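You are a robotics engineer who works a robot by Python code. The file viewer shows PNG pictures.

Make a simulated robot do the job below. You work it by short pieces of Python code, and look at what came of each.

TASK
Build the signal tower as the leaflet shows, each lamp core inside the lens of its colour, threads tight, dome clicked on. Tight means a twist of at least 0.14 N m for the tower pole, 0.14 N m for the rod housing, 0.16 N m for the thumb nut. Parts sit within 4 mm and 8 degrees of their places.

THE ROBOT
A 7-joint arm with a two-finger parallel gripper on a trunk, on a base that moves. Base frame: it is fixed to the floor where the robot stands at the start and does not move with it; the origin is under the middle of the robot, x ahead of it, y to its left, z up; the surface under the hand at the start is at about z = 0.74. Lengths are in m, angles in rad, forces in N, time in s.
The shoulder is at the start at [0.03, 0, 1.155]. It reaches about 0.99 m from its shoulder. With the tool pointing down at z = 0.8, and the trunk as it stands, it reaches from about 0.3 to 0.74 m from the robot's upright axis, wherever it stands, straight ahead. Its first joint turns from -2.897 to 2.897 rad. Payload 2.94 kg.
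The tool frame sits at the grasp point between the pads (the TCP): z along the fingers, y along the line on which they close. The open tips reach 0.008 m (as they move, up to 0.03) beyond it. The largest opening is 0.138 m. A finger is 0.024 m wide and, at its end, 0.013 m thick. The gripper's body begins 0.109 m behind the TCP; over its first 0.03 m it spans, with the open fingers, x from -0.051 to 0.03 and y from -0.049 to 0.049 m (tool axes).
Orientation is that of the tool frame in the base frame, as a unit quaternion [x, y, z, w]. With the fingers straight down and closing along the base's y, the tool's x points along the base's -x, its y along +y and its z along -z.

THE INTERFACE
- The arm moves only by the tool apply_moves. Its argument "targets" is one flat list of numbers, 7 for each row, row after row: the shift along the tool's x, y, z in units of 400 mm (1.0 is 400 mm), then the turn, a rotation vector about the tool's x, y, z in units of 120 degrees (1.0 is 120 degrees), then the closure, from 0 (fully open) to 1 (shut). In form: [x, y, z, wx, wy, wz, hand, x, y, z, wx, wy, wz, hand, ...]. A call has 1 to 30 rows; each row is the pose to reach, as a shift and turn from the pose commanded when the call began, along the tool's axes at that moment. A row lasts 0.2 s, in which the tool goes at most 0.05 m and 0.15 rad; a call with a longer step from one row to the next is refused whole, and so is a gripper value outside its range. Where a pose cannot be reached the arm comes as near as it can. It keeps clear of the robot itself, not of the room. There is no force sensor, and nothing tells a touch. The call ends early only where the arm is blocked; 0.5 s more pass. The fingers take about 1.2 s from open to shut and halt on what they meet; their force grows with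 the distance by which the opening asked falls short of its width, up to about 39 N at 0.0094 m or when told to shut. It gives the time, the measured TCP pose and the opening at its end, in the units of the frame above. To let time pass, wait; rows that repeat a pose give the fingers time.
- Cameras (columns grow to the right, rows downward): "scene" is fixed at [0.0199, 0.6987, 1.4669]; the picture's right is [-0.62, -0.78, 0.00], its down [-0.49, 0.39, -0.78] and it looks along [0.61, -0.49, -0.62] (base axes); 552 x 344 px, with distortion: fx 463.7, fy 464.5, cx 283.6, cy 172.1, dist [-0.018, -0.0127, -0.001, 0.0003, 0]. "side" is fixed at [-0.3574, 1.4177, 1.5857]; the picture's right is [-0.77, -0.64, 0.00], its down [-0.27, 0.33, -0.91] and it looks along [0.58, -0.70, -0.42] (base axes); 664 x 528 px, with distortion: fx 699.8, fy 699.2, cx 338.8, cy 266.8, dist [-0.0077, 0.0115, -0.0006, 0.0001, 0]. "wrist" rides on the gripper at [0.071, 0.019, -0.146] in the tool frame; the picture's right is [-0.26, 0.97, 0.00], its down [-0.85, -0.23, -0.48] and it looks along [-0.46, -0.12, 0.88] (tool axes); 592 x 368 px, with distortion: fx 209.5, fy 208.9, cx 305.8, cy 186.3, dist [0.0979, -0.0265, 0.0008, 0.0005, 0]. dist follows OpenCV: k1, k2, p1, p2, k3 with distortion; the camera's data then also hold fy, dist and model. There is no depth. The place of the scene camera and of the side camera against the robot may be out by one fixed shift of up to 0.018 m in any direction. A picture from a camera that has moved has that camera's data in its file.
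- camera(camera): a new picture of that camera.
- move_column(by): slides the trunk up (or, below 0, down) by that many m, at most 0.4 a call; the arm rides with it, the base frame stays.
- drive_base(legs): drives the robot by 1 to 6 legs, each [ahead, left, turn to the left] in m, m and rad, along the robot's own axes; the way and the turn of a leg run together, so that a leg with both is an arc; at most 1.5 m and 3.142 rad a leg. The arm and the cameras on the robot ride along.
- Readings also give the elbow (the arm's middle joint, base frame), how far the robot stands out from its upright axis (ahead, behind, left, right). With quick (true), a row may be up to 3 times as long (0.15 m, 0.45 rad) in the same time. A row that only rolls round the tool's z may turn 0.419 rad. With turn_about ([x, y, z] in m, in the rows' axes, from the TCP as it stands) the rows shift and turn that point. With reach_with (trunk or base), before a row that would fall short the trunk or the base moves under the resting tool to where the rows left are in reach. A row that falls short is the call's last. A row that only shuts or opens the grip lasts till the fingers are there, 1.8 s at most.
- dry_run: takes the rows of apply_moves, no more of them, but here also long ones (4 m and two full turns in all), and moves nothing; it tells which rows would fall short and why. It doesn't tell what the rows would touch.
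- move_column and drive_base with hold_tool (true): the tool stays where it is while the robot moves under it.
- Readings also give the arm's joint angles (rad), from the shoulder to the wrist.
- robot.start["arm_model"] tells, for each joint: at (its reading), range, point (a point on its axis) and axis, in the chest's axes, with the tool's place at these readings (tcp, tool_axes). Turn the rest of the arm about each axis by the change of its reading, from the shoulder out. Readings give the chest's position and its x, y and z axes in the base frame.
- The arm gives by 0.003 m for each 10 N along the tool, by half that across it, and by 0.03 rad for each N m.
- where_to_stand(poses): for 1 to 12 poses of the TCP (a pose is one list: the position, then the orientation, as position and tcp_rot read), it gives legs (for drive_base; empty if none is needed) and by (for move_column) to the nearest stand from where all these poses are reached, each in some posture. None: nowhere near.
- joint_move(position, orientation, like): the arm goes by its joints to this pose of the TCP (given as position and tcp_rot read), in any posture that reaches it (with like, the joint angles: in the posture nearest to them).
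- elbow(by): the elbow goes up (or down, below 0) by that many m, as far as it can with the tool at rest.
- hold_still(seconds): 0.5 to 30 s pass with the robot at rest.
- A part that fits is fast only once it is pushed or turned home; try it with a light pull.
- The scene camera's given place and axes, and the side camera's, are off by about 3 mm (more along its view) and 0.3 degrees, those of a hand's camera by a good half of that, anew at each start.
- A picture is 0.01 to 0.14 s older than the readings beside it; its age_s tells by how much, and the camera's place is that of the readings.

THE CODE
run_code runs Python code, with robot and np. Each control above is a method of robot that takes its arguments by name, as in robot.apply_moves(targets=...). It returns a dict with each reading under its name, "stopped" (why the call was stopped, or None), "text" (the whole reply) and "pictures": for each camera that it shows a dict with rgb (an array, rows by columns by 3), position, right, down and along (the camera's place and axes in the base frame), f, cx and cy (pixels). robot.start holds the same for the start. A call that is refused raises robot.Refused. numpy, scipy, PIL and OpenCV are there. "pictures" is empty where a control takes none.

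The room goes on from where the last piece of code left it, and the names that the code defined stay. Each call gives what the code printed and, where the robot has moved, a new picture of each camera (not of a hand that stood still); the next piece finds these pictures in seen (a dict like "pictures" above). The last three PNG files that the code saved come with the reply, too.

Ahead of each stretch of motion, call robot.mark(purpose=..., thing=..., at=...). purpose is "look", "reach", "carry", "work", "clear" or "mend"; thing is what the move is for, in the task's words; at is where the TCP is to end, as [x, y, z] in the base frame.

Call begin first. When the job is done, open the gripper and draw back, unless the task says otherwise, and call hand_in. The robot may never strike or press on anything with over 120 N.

Request:
begin()

```text
The code runs in /workdir/runs/start0.
time: 0.0
position: [0.4269, -0.0727, 0.9941]
tcp_rot: [0.0, 1.0, 0.0, 0.0]
gripper_width: 0.138
joint angles: [0.147, 0.281, -0.042, 2.082, 0.016, 0.778, -0.197]
elbow: [0.1597, -0.0189, 1.4911]
trunk travel left (down, up): [-0.375, 0.079]
robot x, y, heading: [-0.0016, 0.0002, -0.001]
stands out: [0.477, 0.283, 0.283, 0.283]
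chest position: [0.0008, -0.0002, 1.1545]
chest axes: [[1.0, 0.0, 0.0], [0.0, 1.0, 0.0], [0.0, 0.0, 1.0]]
at 0 s; pictures: scene, wrist, side
```

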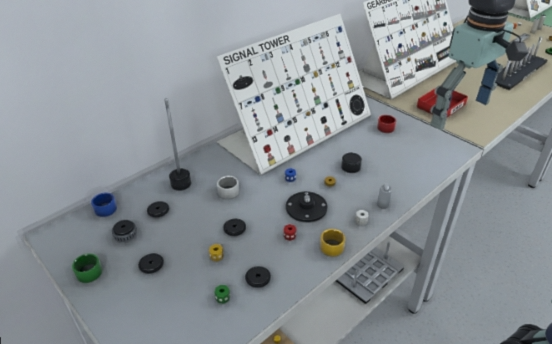

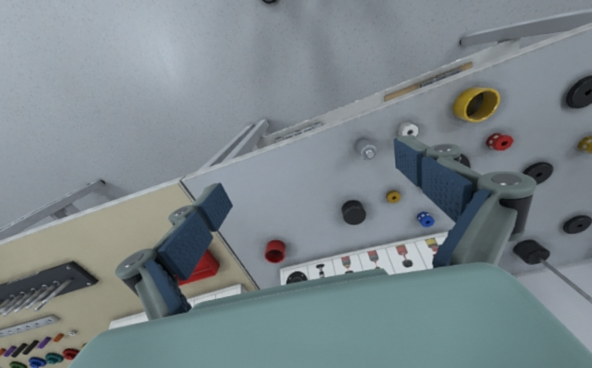

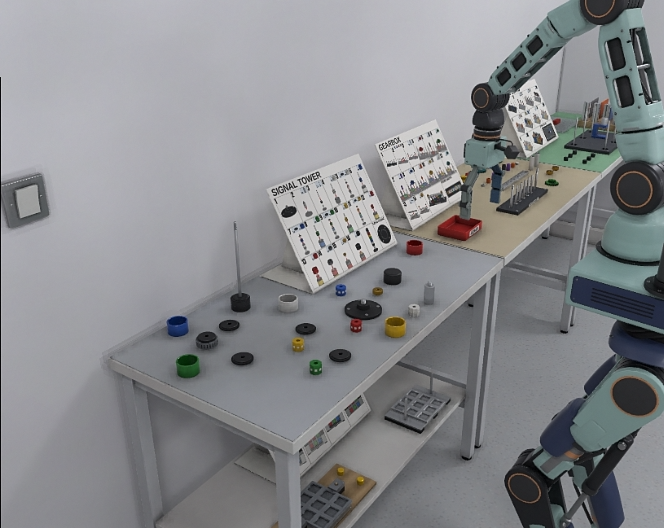

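```python
from PIL import Image
import cv2, json
print({k:(v if k!='pictures' else list(v)) for k,v in robot.start.items() if k!='text'})
P=robot.start['pictures']
for k,p in P.items():
    print(k,{a:b for a,b in p.items() if a!='rgb'})
def up(im,box,s,name):
    x0,y0,x1,y1=box
    c=Image.fromarray(im[y0:y1,x0:x1]).resize((int((x1-x0)*s),int((y1-y0)*s)),Image.LANCZOS)
    c.save(name)
up(P['scene']['rgb'],(205,5,385,180),6,'a.png')
up(P['side']['rgb'],(255,145,405,300),7,'b.png')
up(P['scene']['rgb'],(50,85,420,320),4,'c.png')
```

```text
{'stopped': None, 'time': 0.0, 'position': [0.4269, -0.0727, 0.9941], 'tcp_rot': [0.0, 1.0, 0.0, 0.0], 'gripper_width': 0.138, 'joint angles': [0.147, 0.281, -0.042, 2.082, 0.016, 0.778, -0.197], 'elbow': [0.1597, -0.0189, 1.4911], 'trunk travel left (down, up)': [-0.375, 0.079], 'robot x, y, heading': [-0.0016, 0.0002, -0.001], 'stands out': [0.477, 0.283, 0.283, 0.283], 'chest position': [0.0008, -0.0002, 1.1545], 'chest axes': [[1.0, 0.0, 0.0], [0.0, 1.0, 0.0], [0.0, 0.0, 1.0]], 'pictures': ['scene', 'wrist', 'side'], 'arm_model': {'at': [0.14608, 0.28135, -0.04171, 2.08148, 0.01641, 0.77894, -0.19792], 'range': [[-2.86234, 2.86234], [-1.46608, 2.05949], [-2.56563, 2.56563], [0.03491, 2.56563], [-2.86234, 2.86234], [-2.00713, 2.00713], [-3.00197, 3.00197]], 'point': [[0.03, 0.0, -0.14], [0.03, 0.0, 0.0], [0.0597, -0.0044, 0.1038], [0.1612, -0.0208, 0.3363], [0.2623, -0.0405, 0.2807], [0.4263, -0.0733, 0.1113], [0.4263, -0.0733, 0.0413]], 'axis': [[0.0, 0.0, -1.0], [0.1456, 0.9893, 0.0], [0.2748, -0.0404, 0.9607], [0.1851, 0.9827, -0.0116], [0.6889, -0.1382, -0.7116], [0.1966, 0.9805, 0.0], [0.0002, -0.0001, -1.0]], 'slides': [False, False, False, False, False, False, False], 'tcp': [0.4263, -0.0734, -0.1607], 'tool_axes': [[-1.0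, -0.0001, -0.0002], [-0.0001, 1.0, -0.0001], [0.0002, -0.0001, -1.0]]}}
scene {'position': array([0.0199, 0.6987, 1.4669]), 'right': array([-0.6244, -0.7811,  0.    ]), 'down': array([-0.488 ,  0.3901, -0.7808]), 'along': array([ 0.6099, -0.4876, -0.6247]), 'f': 463.7, 'cx': 283.6, 'cy': 172.1, 'fy': 464.5, 'dist': array([-0.018 , -0.0127, -0.001 ,  0.0003,  0.    ]), 'model': 'radial', 'age_s': 0.084}
wrist {'position': array([ 0.3555, -0.0521,  1.1396]), 'right': array([2.623e-01, 9.650e-01, 2.000e-04]), 'down': array([ 0.8483, -0.2306,  0.4767]), 'along': array([ 0.4599, -0.1249, -0.8791]), 'f': 209.5, 'cx': 305.8, 'cy': 186.3, 'fy': 208.9, 'dist': array([ 0.0979, -0.0265,  0.0008,  0.0005,  0.    ]), 'model': 'radial', 'age_s': 0.096}
side {'position': array([-0.3574,  1.4177,  1.5857]), 'right': array([-0.7716, -0.6361,  0.    ]), 'down': array([-0.2681,  0.3253, -0.9068]), 'along': array([ 0.5768, -0.6997, -0.4215]), 'f': 699.8, 'cx': 338.8, 'cy': 266.8, 'fy': 699.2, 'dist': array([-0.0077,  0.0115, -0.0006,  0.0001,  0.    ]), 'model': 'radial', 'age_s': 0.077}
at 0 s; pictures: a.png, b.png, c.png
```

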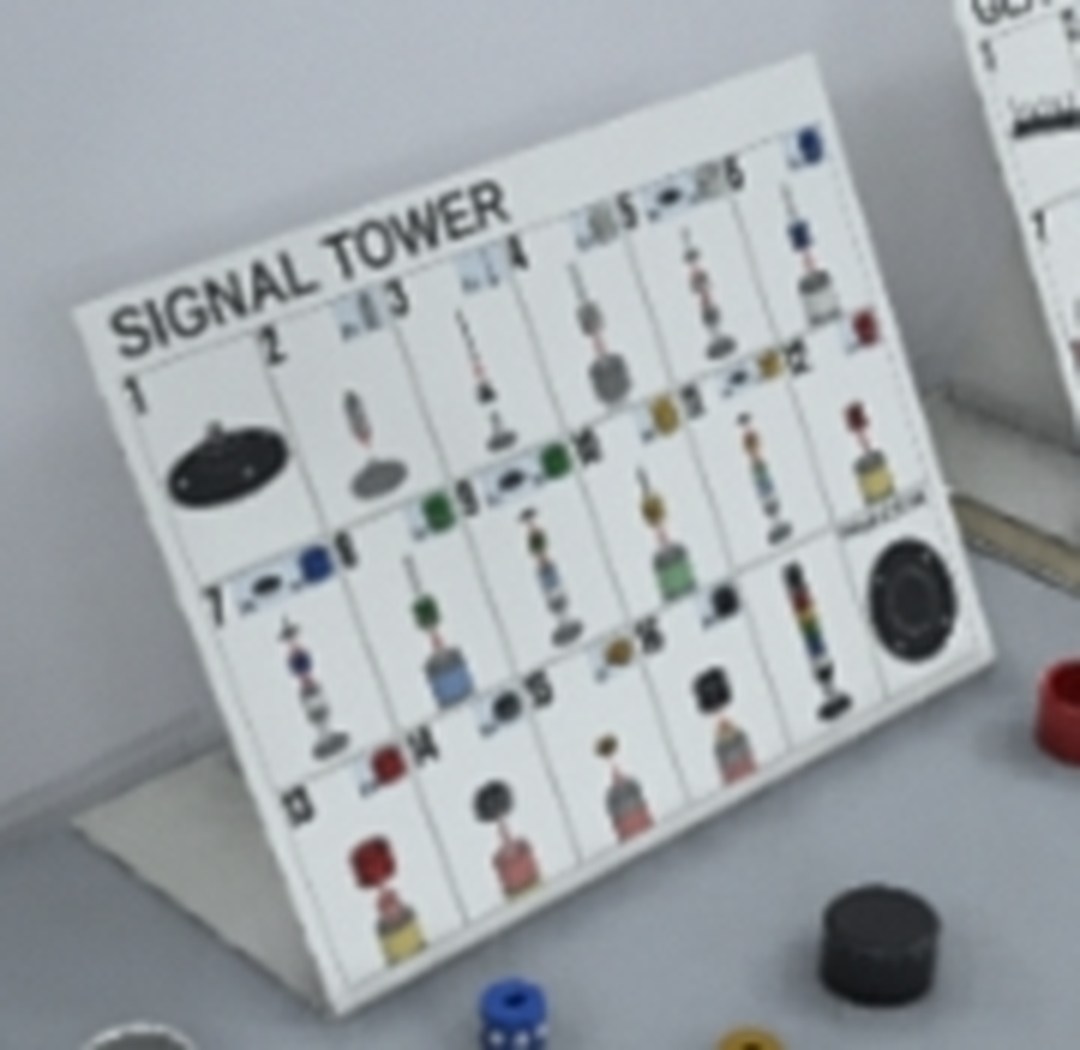

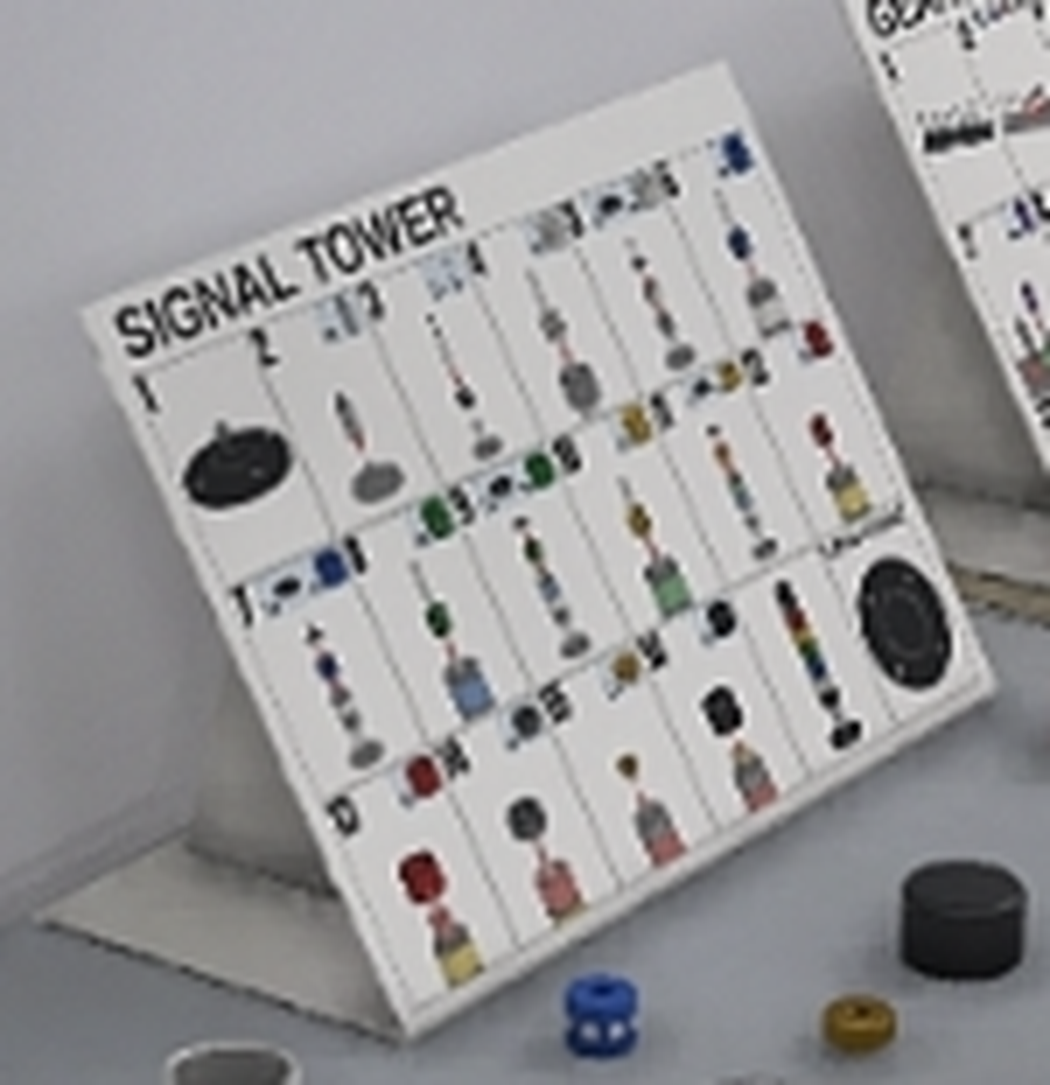

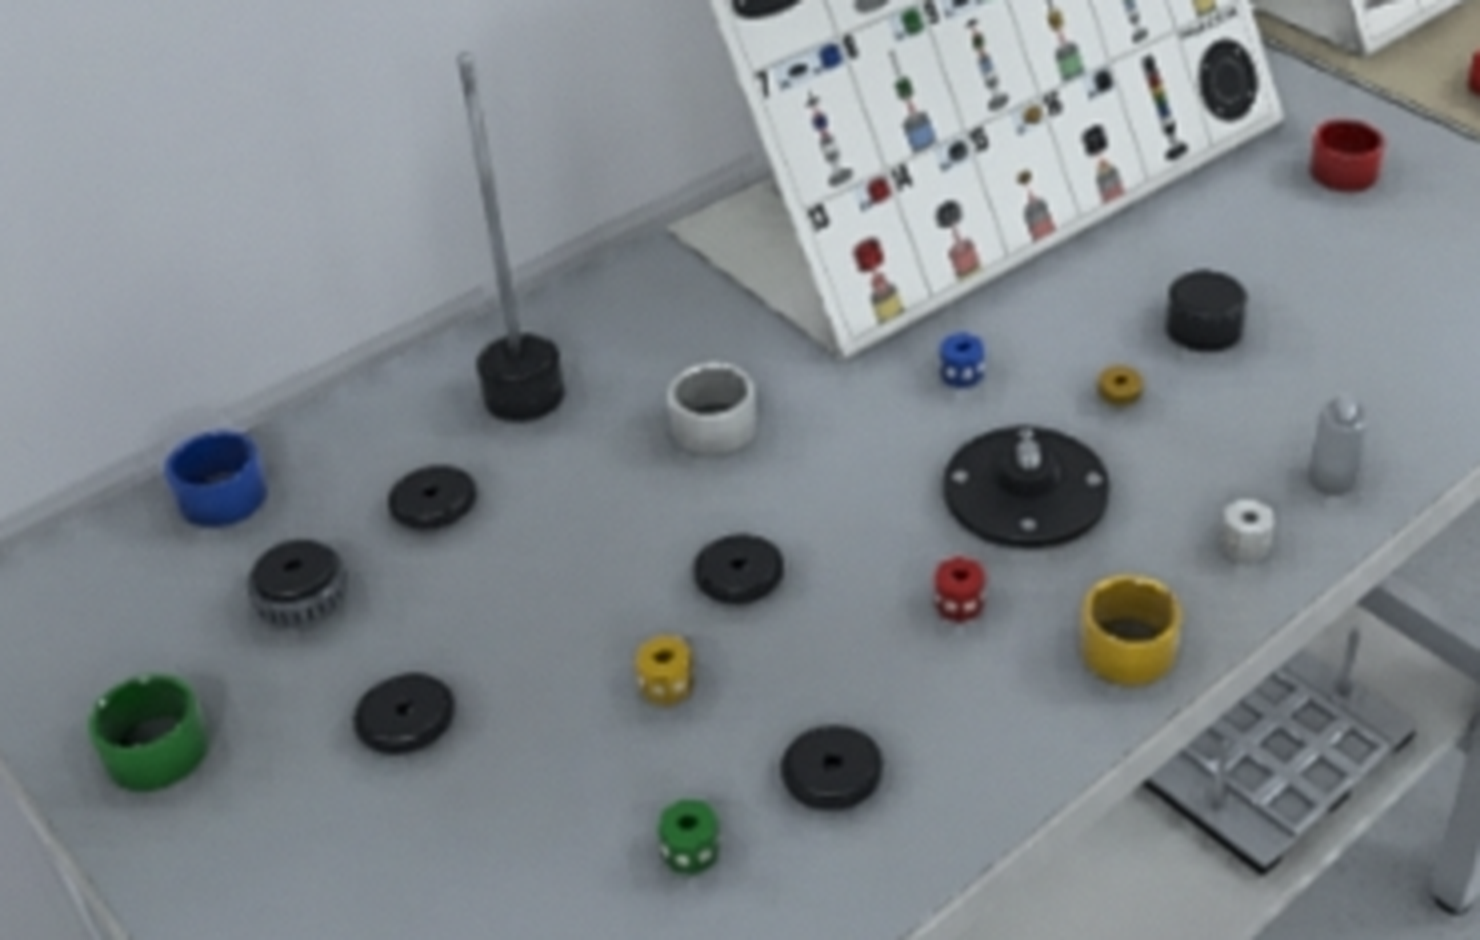

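```python
from scipy.spatial.transform import Rotation as Rot
from scipy.optimize import least_squares
def Kof(p): return np.array([[p['f'],0,p['cx']],[0,p['fy'],p['cy']],[0,0,1.]])
def Rof(p):
    R=np.array([p['right'],p['down'],p['along']],float)
    U,S,Vt=np.linalg.svd(R); return U@Vt
def proj(p,X):
    X=np.atleast_2d(np.array(X,float))
    Xc=(X-p['position'])@Rof(p).T
    x=Xc[:,0]/Xc[:,2]; y=Xc[:,1]/Xc[:,2]
    k1,k2,p1,p2,k3=p['dist']; r2=x*x+y*y
    g=1+k1*r2+k2*r2**2+k3*r2**3
    xd=x*g+2*p1*x*y+p2*(r2+2*x*x); yd=y*g+p1*(r2+2*y*y)+2*p2*x*y
    return np.c_[p['f']*xd+p['cx'],p['fy']*yd+p['cy']]
def ray(p,uv):
    uv=np.array(uv,float).reshape(-1,1,2)
    n=cv2.undistortPointsIter(uv,Kof(p),np.array(p['dist'],float),None,None,(cv2.TERM_CRITERIA_COUNT|cv2.TERM_CRITERIA_EPS,100,1e-10)).reshape(-1,2)
    d=np.c_[n,np.ones(len(n))]@Rof(p)
    return d/np.linalg.norm(d,axis=1,keepdims=True)
def onz(p,uv,z):
    d=ray(p,uv); t=(z-p['position'][2])/d[:,2]
    return p['position']+d*t[:,None]
def tri(obs):
    A=np.zeros((3,3));b=np.zeros(3)
    for p,uv in obs:
        d=ray(p,uv)[0];M=np.eye(3)-np.outer(d,d);A+=M;b+=M@p['position']
    X=np.linalg.solve(A,b)
    return X,[np.round(proj(p,X)[0]-uv,1) for p,uv in obs]
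from PIL import ImageDraw
def zoom(im,box,s,name,grid=10,pts=None,gamma=1.0):
    x0,y0,x1,y1=[int(v) for v in box]
    x0=max(x0,0);y0=max(y0,0);x1=min(x1,im.shape[1]);y1=min(y1,im.shape[0])
    a=im[y0:y1,x0:x1]
    if gamma!=1.0: a=(255*(a/255.)**gamma).astype(np.uint8)
    c=Image.fromarray(a).resize((int((x1-x0)*s),int((y1-y0)*s)),Image.BICUBIC)
    d=ImageDraw.Draw(c)
    if grid:
        for x in range((x0//grid+1)*grid,x1,grid):
            X=(x-x0+0.5)*s; d.line([X,0,X,6],fill=(255,255,0)); d.text((X-8,7),str(x),fill=(255,255,0))
        for y in range((y0//grid+1)*grid,y1,grid):
            Y=(y-y0+0.5)*s; d.line([0,Y,6,Y],fill=(255,255,0)); d.text((8,Y-5),str(y),fill=(255,255,0))
    if pts is not None:
        for u,v in pts:
            X=(u-x0+0.5)*s;Y=(v-y0+0.5)*s
            d.ellipse([X-1,Y-1,X+1,Y+1],fill=(255,0,255))
    if name: c.save(name)
    return c
np.set_printoptions(precision=4,suppress=True,linewidth=150)
P0=P
zoom(P['side']['rgb'],(155,210,450,390),5,'a.png',20)
zoom(P['wrist']['rgb'],(250,60,592,300),4,'b.png',20)
# rectify the leaflet
src=np.float32([[205+72/6,5+312/6],[205+812/6,5+55/6],[205+997/6,5+660/6],[205+337/6,5+1012/6]])-0.5
dst=np.float32([[0,0],[1500,0],[1500,1150],[0,1150]])
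H=cv2.getPerspectiveTransform(src,dst)
Image.fromarray(cv2.warpPerspective(P['scene']['rgb'],H,(1500,1150),flags=cv2.INTER_LANCZOS4)).save('c.png')
```

```text
at 0 s; pictures: a.png, b.png, c.png
```

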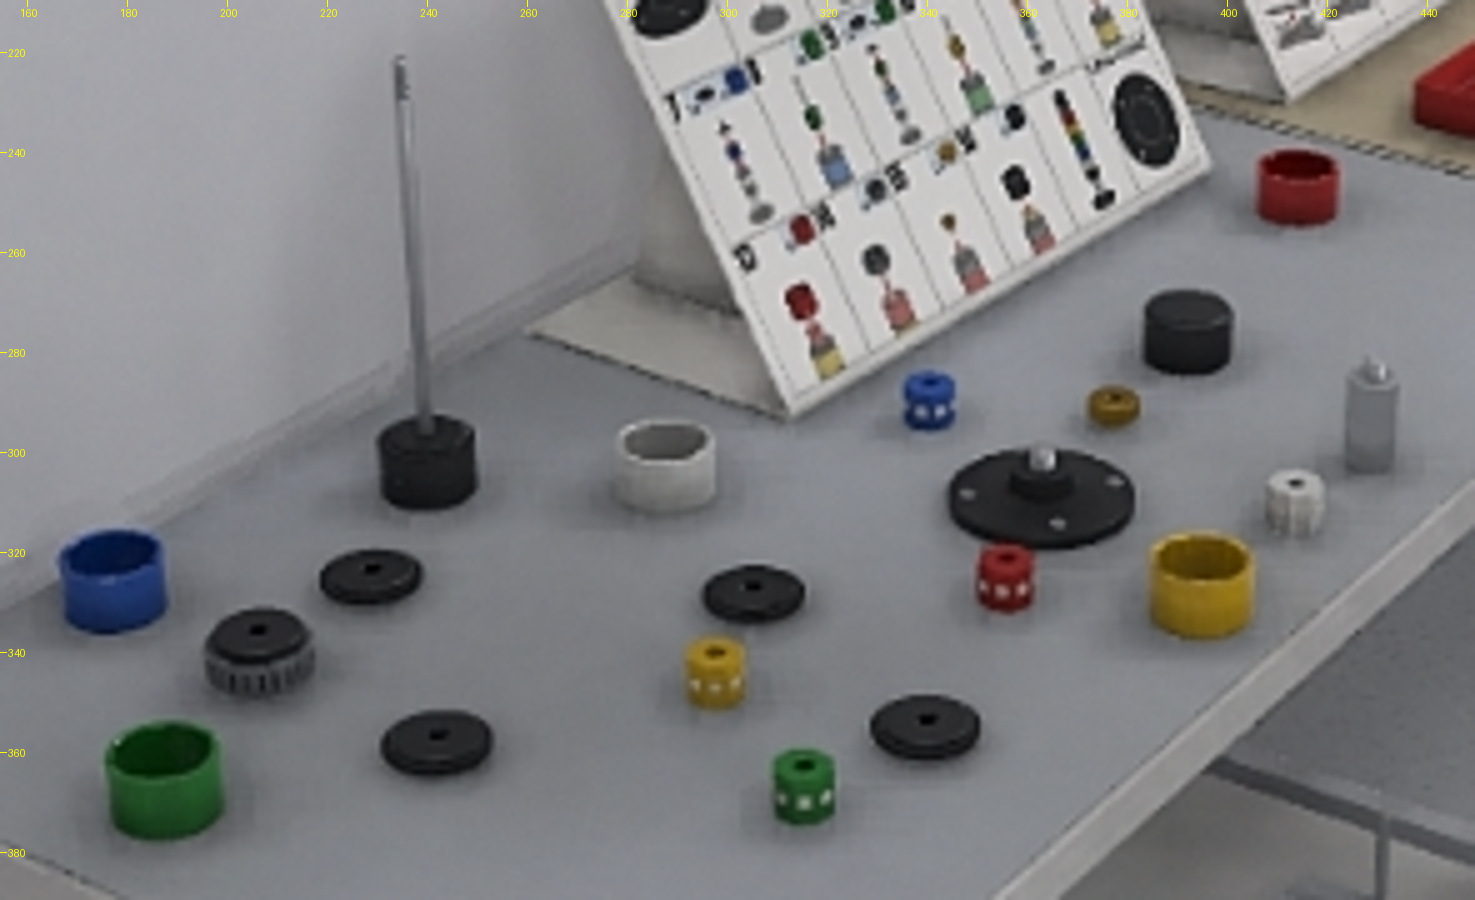

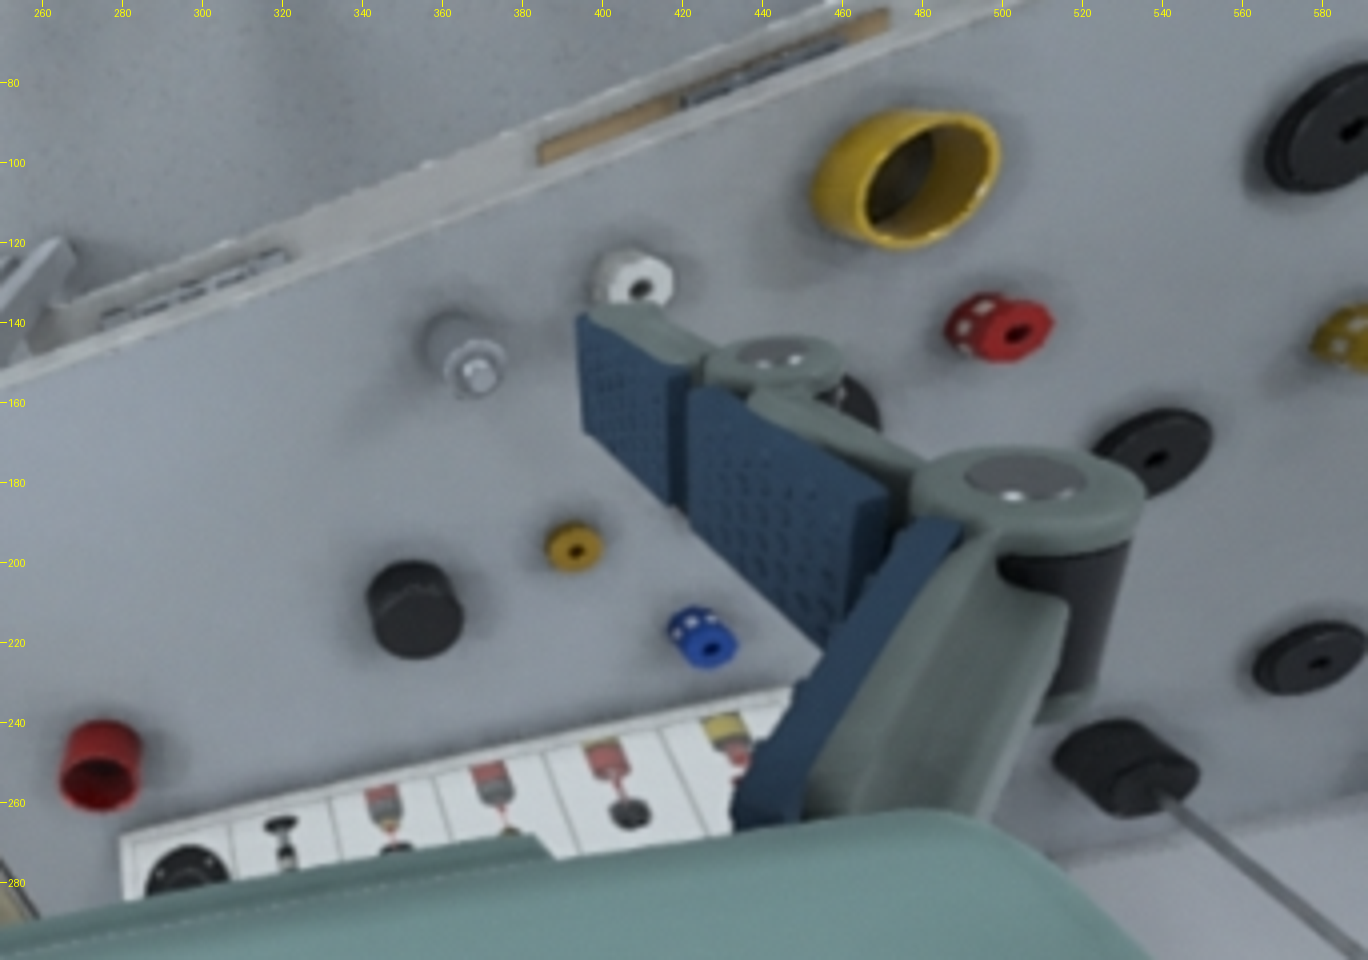

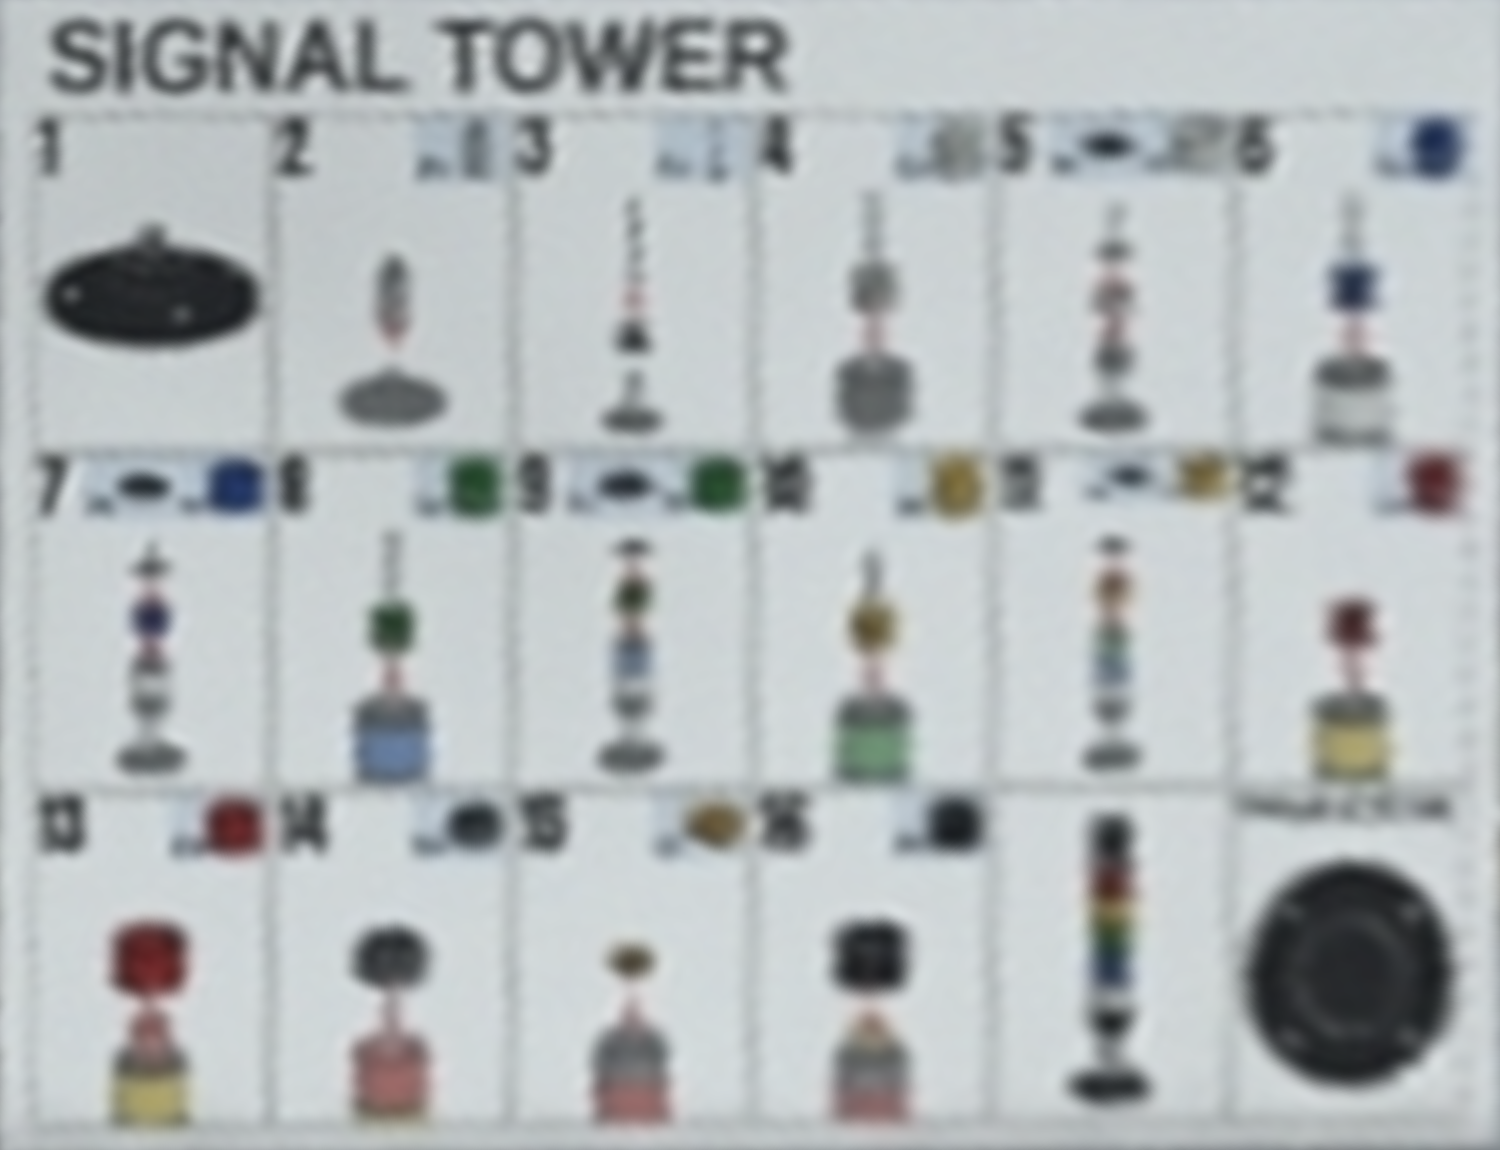

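```python
def sc(X,Y): return (50+X/4-0.5,85+Y/4-0.5)
def sd(X,Y): return (155+X/5-0.5,210+Y/5-0.5)
def wr(X,Y): return (250+X/4-0.5,60+Y/4-0.5)
OBS={
'wcore':dict(scene=sc(1250,517),side=sd(1296,483),wrist=wr(641,288)),
'bcore':dict(scene=sc(963,347),side=sd(930,382),wrist=wr(711,648)),
'rcore':dict(scene=sc(961,575),side=sd(1007,557),wrist=wr(1018,333)),
'ycore':dict(scene=sc(664,656),side=sd(715,652)),
'gcore':dict(scene=sc(688,822),side=sd(804,765)),
'nut':dict(scene=sc(1121,380),side=sd(1115,398),wrist=wr(576,551)),
'd1':dict(scene=sc(738,564),side=sd(753,586),wrist=wr(1156,458)),
'd2':dict(scene=sc(833,761),side=sd(927,719),wrist=wr(1353,131)),
'd3':dict(scene=sc(404,709),side=sd(439,735)),
'd4':dict(scene=sc(431,492),side=sd(372,569),wrist=wr(1319,662)),
'buz':dict(scene=sc(293,565),side=sd(258,630)),
'poletip':dict(scene=sc(1347,407),side=sd(1375,364),wrist=wr(480,377)),
'rodbase':dict(scene=sc(515,353),side=sd(425,432),wrist=wr(1160,795)),
'rodtip':dict(scene=sc(465,58),side=sd(400,58)),
'stud':dict(scene=sc(1028,447),side=sd(1043,452)),
'ylens':dict(scene=sc(1133,610),side=sd(1202,556),wrist=wr(929,180)),
'rlens':dict(scene=sc(1349,138),side=sd(1298,165),wrist=wr(99,784)),
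'wlens':dict(scene=sc(711,390),side=sd(665,441)),
'blens':dict(scene=sc(213,460),side=sd(112,555)),
'glens':dict(scene=sc(145,712),side=sd(162,750)),
'dome':dict(scene=sc(1208,296),side=sd(1188,309),wrist=wr(417,624)),
}
for k,o in OBS.items():
    X,r=tri([(P0[c],uv) for c,uv in o.items()])
    X2,_=tri([(P0[c],uv) for c,uv in o.items() if c!='wrist'])
    print(k,X,X2,r)
```

```text
wcore [0.4917 0.0992 0.7553] [0.4897 0.0977 0.7534] [array([ 0.2, -0.2]), array([-2., -1.]), array([-1.5, -2.8])]
bcore [0.7056 0.1278 0.7563] [0.7021 0.1295 0.7562] [array([ 0.6, -0.2]), array([-1.6, -1.3]), array([-0.9, -2.2])]
rcore [0.5567 0.2516 0.756 ] [0.5527 0.2529 0.7562] [array([ 0.4, -0.4]), array([-2. , -1.2]), array([-1.6, -2.9])]
ycore [0.6022 0.4073 0.7559] [0.6022 0.4073 0.7559] [array([1.2, 1.1]), array([-1.2, -0.8])]
gcore [0.5078 0.4533 0.7558] [0.5078 0.4533 0.7558] [array([1.4, 1.2]), array([-1.4, -0.8])]
nut [0.6296 0.0658 0.7471] [0.6271 0.0658 0.7457] [array([ 0.5, -0.2]), array([-1.9, -1.3]), array([-1.1, -2.4])]
d1 [0.6491 0.3326 0.7422] [0.6439 0.3351 0.7437] [array([ 0.8, -0.3]), array([-2. , -1.3]), array([-1.3, -2.5])]
d2 [0.5084 0.3723 0.7418] [0.5043 0.373  0.7417] [array([ 0.4, -0.5]), array([-2.4, -1.5]), array([-2. , -3.6])]
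d3 [0.6635 0.5238 0.7435] [0.6635 0.5238 0.7435] [array([1.2, 1.2]), array([-1.2, -1. ])]
d4 [0.8048 0.4379 0.7425] [0.7989 0.4405 0.7443] [array([ 1.1, -0. ]), array([-1.9, -1.7]), array([-1.2, -2.2])]
buz [0.7778 0.5295 0.7583] [0.7778 0.5295 0.7583] [array([1.2, 1.4]), array([-1.1, -1.2])]
poletip [0.4984 0.0196 0.7895] [0.4945 0.0203 0.7892] [array([-0. , -0.6]), array([-2.1, -0.9]), array([-1.8, -3.4])]
rodbase [0.8573 0.3514 0.7677] [0.8522 0.3538 0.7679] [array([1. , 0.1]), array([-1.9, -2.1]), array([-1.5, -2.7])]
rodtip [0.8487 0.3546 0.9725] [0.8487 0.3546 0.9725] [array([0.6, 1. ]), array([-0.5, -0.9])]
stud [0.6028 0.1615 0.7605] [0.6028 0.1615 0.7605] [array([1.5, 1.1]), array([-1.4, -0.8])]
ylens [0.4759 0.2033 0.7637] [0.4726 0.2038 0.7636] [array([ 0.3, -0.4]), array([-2.1, -1. ]), array([-1.6, -3.1])]
rlens [ 0.7114 -0.2298  0.7637] [ 0.7116 -0.2332  0.7601] [array([ 0.4, -0.1]), array([-1.4, -1.2]), array([-0.6, -2.2])]
wlens [0.7561 0.2773 0.763 ] [0.7561 0.2773 0.763 ] [array([1.1, 1.1]), array([-1.1, -0.9])]
blens [0.8798 0.5322 0.763 ] [0.8798 0.5322 0.763 ] [array([1. , 1.3]), array([-1. , -1.2])]
glens [0.7238 0.6293 0.7628] [0.7238 0.6293 0.7628] [array([1. , 1.2]), array([-1., -1.])]
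dome [ 0.6458 -0.0237  0.7609] [ 0.6391 -0.0179  0.7637] [array([ 0.5, -0.6]), array([-1.7, -0.8]), array([-0.8, -2.3])]
at 0 s; pictures: none, as the robot has not moved
```

```python
def adj(p,dt,dr):
    q=dict(p); R=Rof(p)@Rot.from_rotvec(dr).as_matrix().T
    q['right'],q['down'],q['along']=R; q['position']=np.array(p['position'])+dt
    return q
names=list(OBS)
X0=np.array([tri([(P0[c],uv) for c,uv in OBS[k].items()])[0] for k in names])
def cams_of(v):
    return dict(scene=adj(P0['scene'],v[0:3]+v[3:6],v[6:9]),side=adj(P0['side'],v[0:3]+v[9:12],v[12:15]),wrist=adj(P0['wrist'],v[15:18],v[18:21]))
sig=np.r_[[0.009]*3,[0.003]*3,[0.004]*3,[0.003]*3,[0.004]*3,[0.0015]*3,[0.0025]*3]
groups=[['wcore','bcore','rcore','ycore','gcore'],['d1','d2','d3','d4'],['ylens','rlens','wlens','blens','glens']]
def res(v):
    C=cams_of(v);X=v[21:].reshape(-1,3);r=[v[:21]/sig]
    for k,x in zip(names,X):
        for c,uv in OBS[k].items(): r.append((proj(C[c],x)[0]-uv)/0.3)
    D=dict(zip(names,X))
    for g in groups:
        z=np.array([D[k][2] for k in g]); r.append((z-z.mean())/0.0002)
    r.append((D['rodtip'][:2]-D['rodbase'][:2])/0.0005)
    return np.concatenate(r)
s=least_squares(res,np.r_[np.zeros(21),X0.ravel()],loss='soft_l1',x_scale=0.001)
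print(s.cost,s.x[:21].reshape(-1,3))
cov=np.linalg.inv(s.jac.T@s.jac); sd_=np.sqrt(np.diag(cov))[21:].reshape(-1,3)
LOC=dict(zip(names,s.x[21:].reshape(-1,3)))
for k,e in zip(names,sd_): print(k,LOC[k],e)
CAL=cams_of(s.x); calv=s.x[:21].copy()
```

```text
15.769694511193602 [[ 0.0078  0.0023  0.0018]
 [-0.0003 -0.0003  0.0007]
 [-0.0022  0.0027 -0.0005]
 [ 0.001   0.0005 -0.0005]
 [ 0.0002 -0.0033 -0.0006]
 [-0.0002 -0.0001 -0.    ]
 [-0.     -0.0007  0.0018]]
wcore [0.4964 0.1006 0.7582] [0.002 0.002 0.003]
bcore [0.711  0.1294 0.7582] [0.0027 0.0022 0.003 ]
rcore [0.5615 0.2534 0.7583] [0.0022 0.0025 0.003 ]
ycore [0.611  0.4081 0.7582] [0.0025 0.003  0.003 ]
gcore [0.5164 0.4543 0.7582] [0.0023 0.0031 0.003 ]
nut [0.6348 0.0673 0.7493] [0.0025 0.002  0.0032]
d1 [0.6538 0.3346 0.7446] [0.0025 0.0028 0.003 ]
d2 [0.513  0.374  0.7446] [0.0022 0.0029 0.003 ]
d3 [0.6733 0.5241 0.7447] [0.0027 0.0034 0.003 ]
d4 [0.8096 0.4403 0.7447] [0.0031 0.0032 0.003 ]
buz [0.7875 0.53   0.76  ] [0.0035 0.0036 0.0034]
poletip [0.5033 0.0212 0.7924] [0.0021 0.0018 0.0032]
rodbase [0.8616 0.3537 0.7707] [0.0033 0.0029 0.003 ]
rodtip [0.8614 0.3534 0.9728] [0.0033 0.003  0.0026]
stud [0.6123 0.1614 0.7624] [0.0037 0.0037 0.0042]
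ylens [0.4807 0.2049 0.7657] [0.002  0.0023 0.0031]
rlens [ 0.7173 -0.2293  0.7656] [0.0031 0.0027 0.0031]
wlens [0.7648 0.278  0.7656] [0.0031 0.0027 0.0031]
blens [0.8885 0.533  0.7656] [0.0037 0.0035 0.0031]
glens [0.7321 0.6305 0.7656] [0.0031 0.0038 0.0031]
dome [ 0.6514 -0.0226  0.7624] [0.0026 0.002  0.0033]
at 0 s; pictures: none, as the robot has not moved
```

```python
zoom(P0['side']['rgb'],(90,220,664,528),2.6,'a.png',20)
zoom(P0['scene']['rgb'],(415,0,552,140),8,'b.png',10,gamma=0.7)
zoom(P0['side']['rgb'],(440,70,540,230),7,'c.png',10,gamma=0.7)
zt=0.736
for c,uvs in dict(scene=[(483,151),(262,334),(22,234),(261,174),(371,115)],side=[(503,259),(293,441),(106,356)],wrist=[(182,180),(400,96),(500,62)]).items():
    print(c,onz(CAL[c],uvs,zt))
print('leaflet top',tri([(CAL['scene'],(205+72/6,5+312/6)),(CAL['side'],(255+78/7,145+303/7))]),tri([(CAL['scene'],(205+812/6,5+55/6)),(CAL['side'],(255+724/7,145+62/7))]))
```

```text
scene [[ 0.4768 -0.351   0.736 ]
 [ 0.4076  0.442   0.736 ]
 [ 0.926   0.708   0.736 ]
 [ 0.7698  0.1762  0.736 ]
 [ 0.7908 -0.2485  0.736 ]]
side [[ 0.4802 -0.3485  0.736 ]
 [ 0.3923  0.66    0.736 ]
 [ 0.926   0.7097  0.736 ]]
wrist [[ 0.4846 -0.3558  0.736 ]
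 [ 0.4372  0.0947  0.736 ]
 [ 0.4312  0.243   0.736 ]]
leaflet top (array([0.9134, 0.1893, 1.0031]), [array([-0.2, -0.4]), array([0.2, 0.4])]) (array([ 0.9412, -0.2383,  0.999 ]), [array([0.1, 0.1]), array([-0.1, -0.1])])
at 0 s; pictures: a.png, b.png, c.png
```

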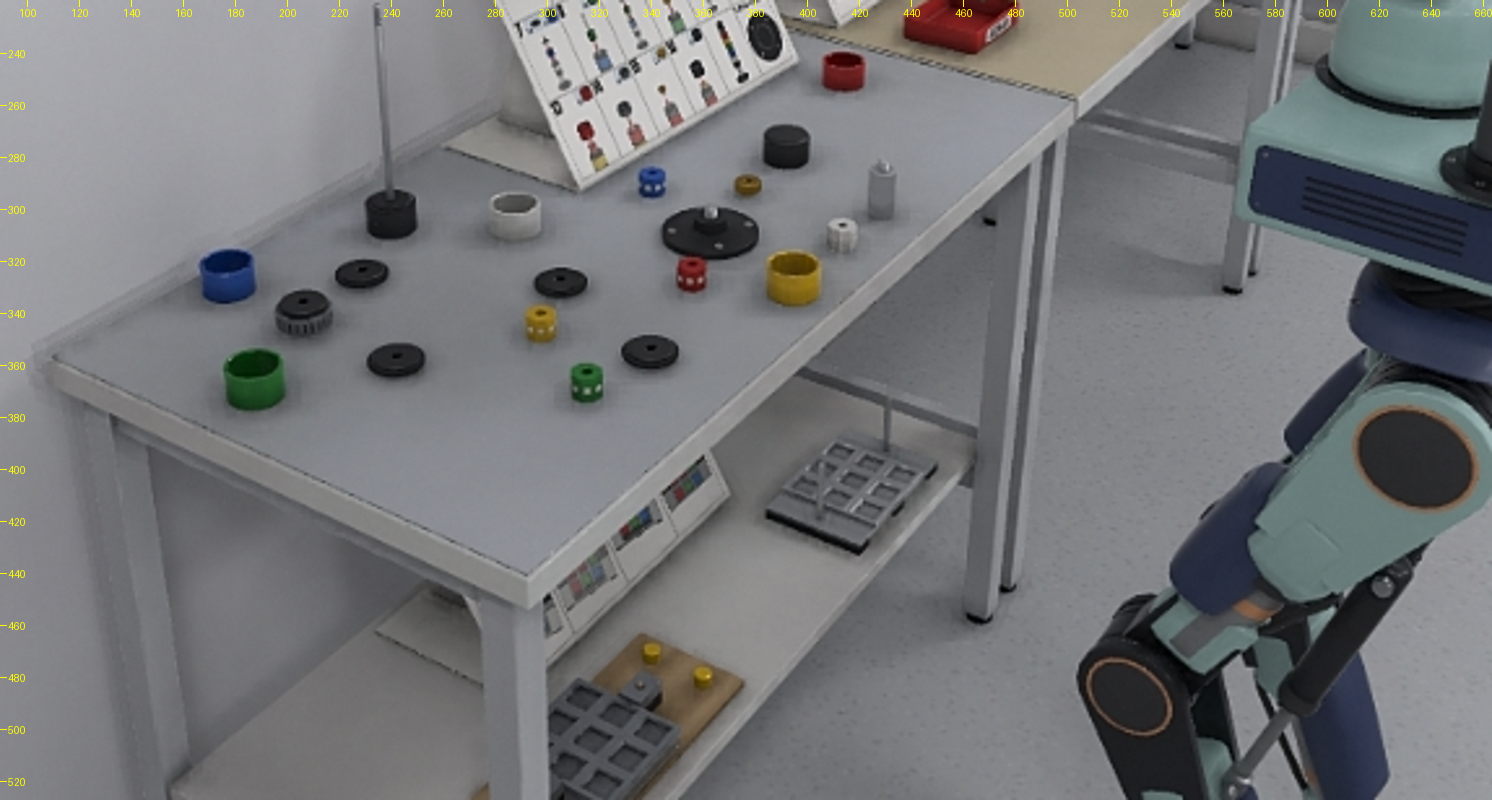

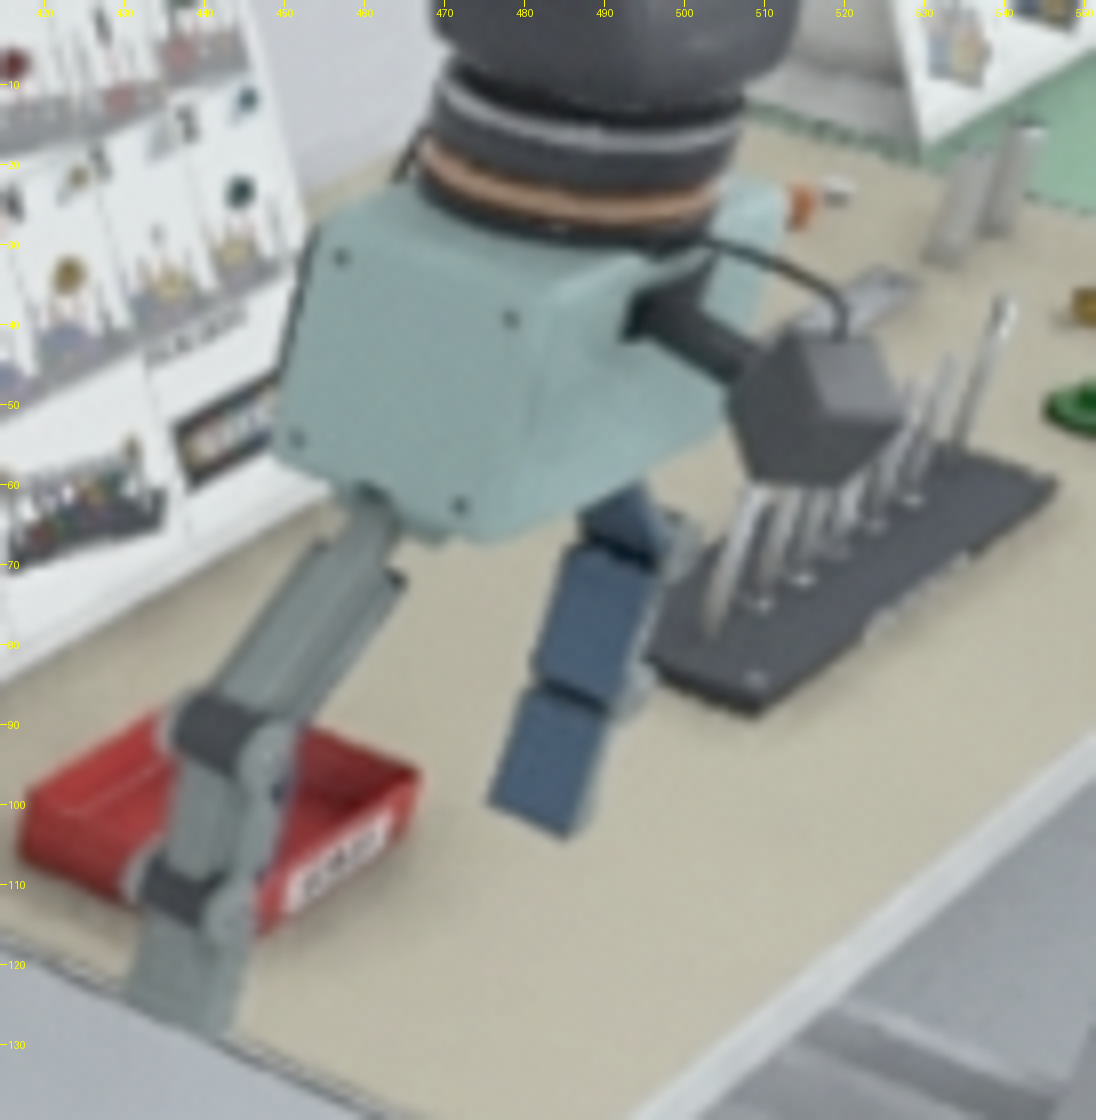

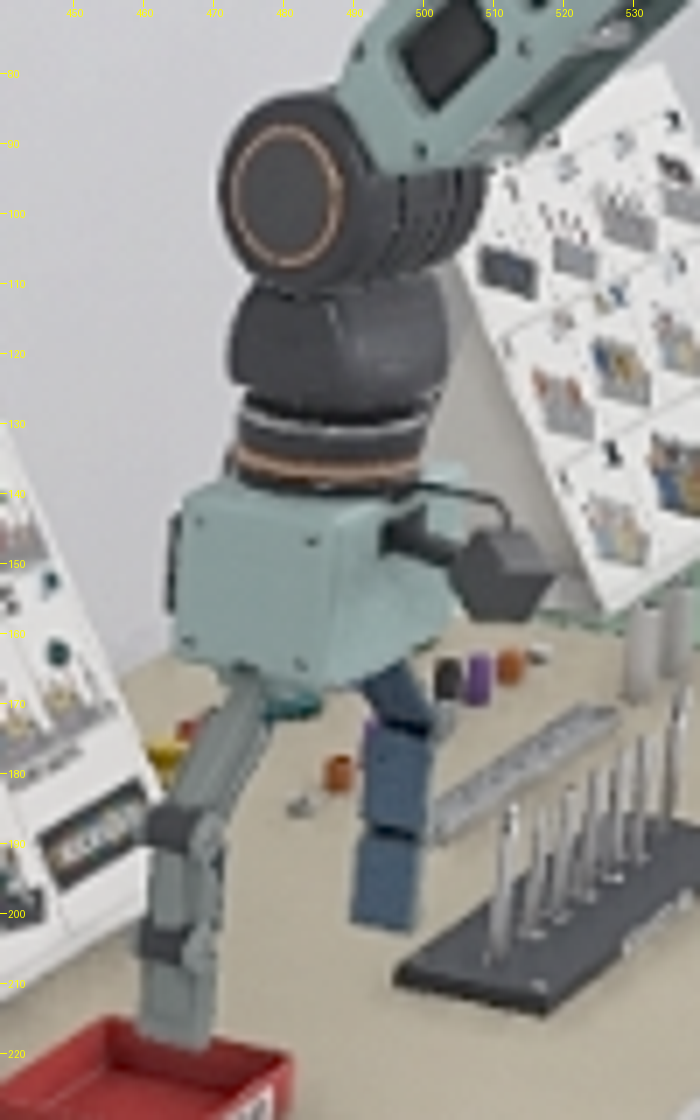

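```python
w=P0['wrist']
R0=Rot.from_quat(robot.start['tcp_rot']).as_matrix(); p0=np.array(robot.start['position'])
Rct=Rof(w)@R0   # rows: camera axes in the tool frame
print(Rct, R0.T@(w['position']-p0))
WT=dict(w); WT['position']=np.array([0.071,0.019,-0.146]); WT['right'],WT['down'],WT['along']=Rct
pts=[(x,y,z) for x in(-.012,.012) for y in(-.069,.069) for z in(0.008,-0.022)]
uv=proj(WT,pts); print(np.c_[pts,uv])
zoom(w['rgb'],(150,170,250,290),9,'a.png',10,uv,gamma=0.7)
zoom(w['rgb'],(380,120,490,235),9,'b.png',10,uv,gamma=0.7)
def ori(az,tilt):
    # fingers lean by tilt towards azimuth az (deg); camera on the lower, rear side
    return Rot.from_euler('z',az,degrees=True)*Rot.from_euler('y',-tilt,degrees=True)*Rot.from_quat([0,1,0,0])
print(ori(0,30).as_matrix())
def pose(p,R): return list(map(float,p))+list(map(float,R.as_quat()))
L=LOC
ps=[pose([*L['rodbase'][:2],0.94],ori(0,0)),pose([*L['blens'][:2],0.77],ori(15,30)),pose([*L['rlens'][:2],0.77],ori(-35,30)),pose([*L['wcore'][:2],0.77],ori(-20,30)),pose([*L['stud'][:2],1.08],ori(0,0))]
for sel in ([0],[0,1],[0,1,2,3,4],[1,2,3,4]):
    r=robot.where_to_stand(poses=[ps[i] for i in sel]); print(sel,r['text'])
```

```text
[[-0.2623  0.965  -0.0002]
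 [-0.8483 -0.2306 -0.4766]
 [-0.46   -0.1249  0.8791]] [ 0.0714  0.0206 -0.1455]
[[ -0.012   -0.069    0.008  233.2592 206.1379]
 [ -0.012   -0.069   -0.022  220.6179 228.8383]
 [ -0.012    0.069    0.008  394.9758 167.8833]
 [ -0.012    0.069   -0.022  412.2718 185.9997]
 [  0.012   -0.069    0.008  220.7145 182.5948]
 [  0.012   -0.069   -0.022  204.8766 202.6315]
 [  0.012    0.069    0.008  392.923  138.7753]
 [  0.012    0.069   -0.022  411.072  152.4352]]
[[-0.866  0.     0.5  ]
 [ 0.     1.     0.   ]
 [-0.5    0.    -0.866]]
[0] legs: None
by: None
[0, 1] legs: None
by: None
[0, 1, 2, 3, 4] legs: None
by: None
[1, 2, 3, 4] legs: [[0.15, 0.3, 0.0]]
by: 0.0
at 0 s; pictures: scene, wrist, side, a.png, b.png
```

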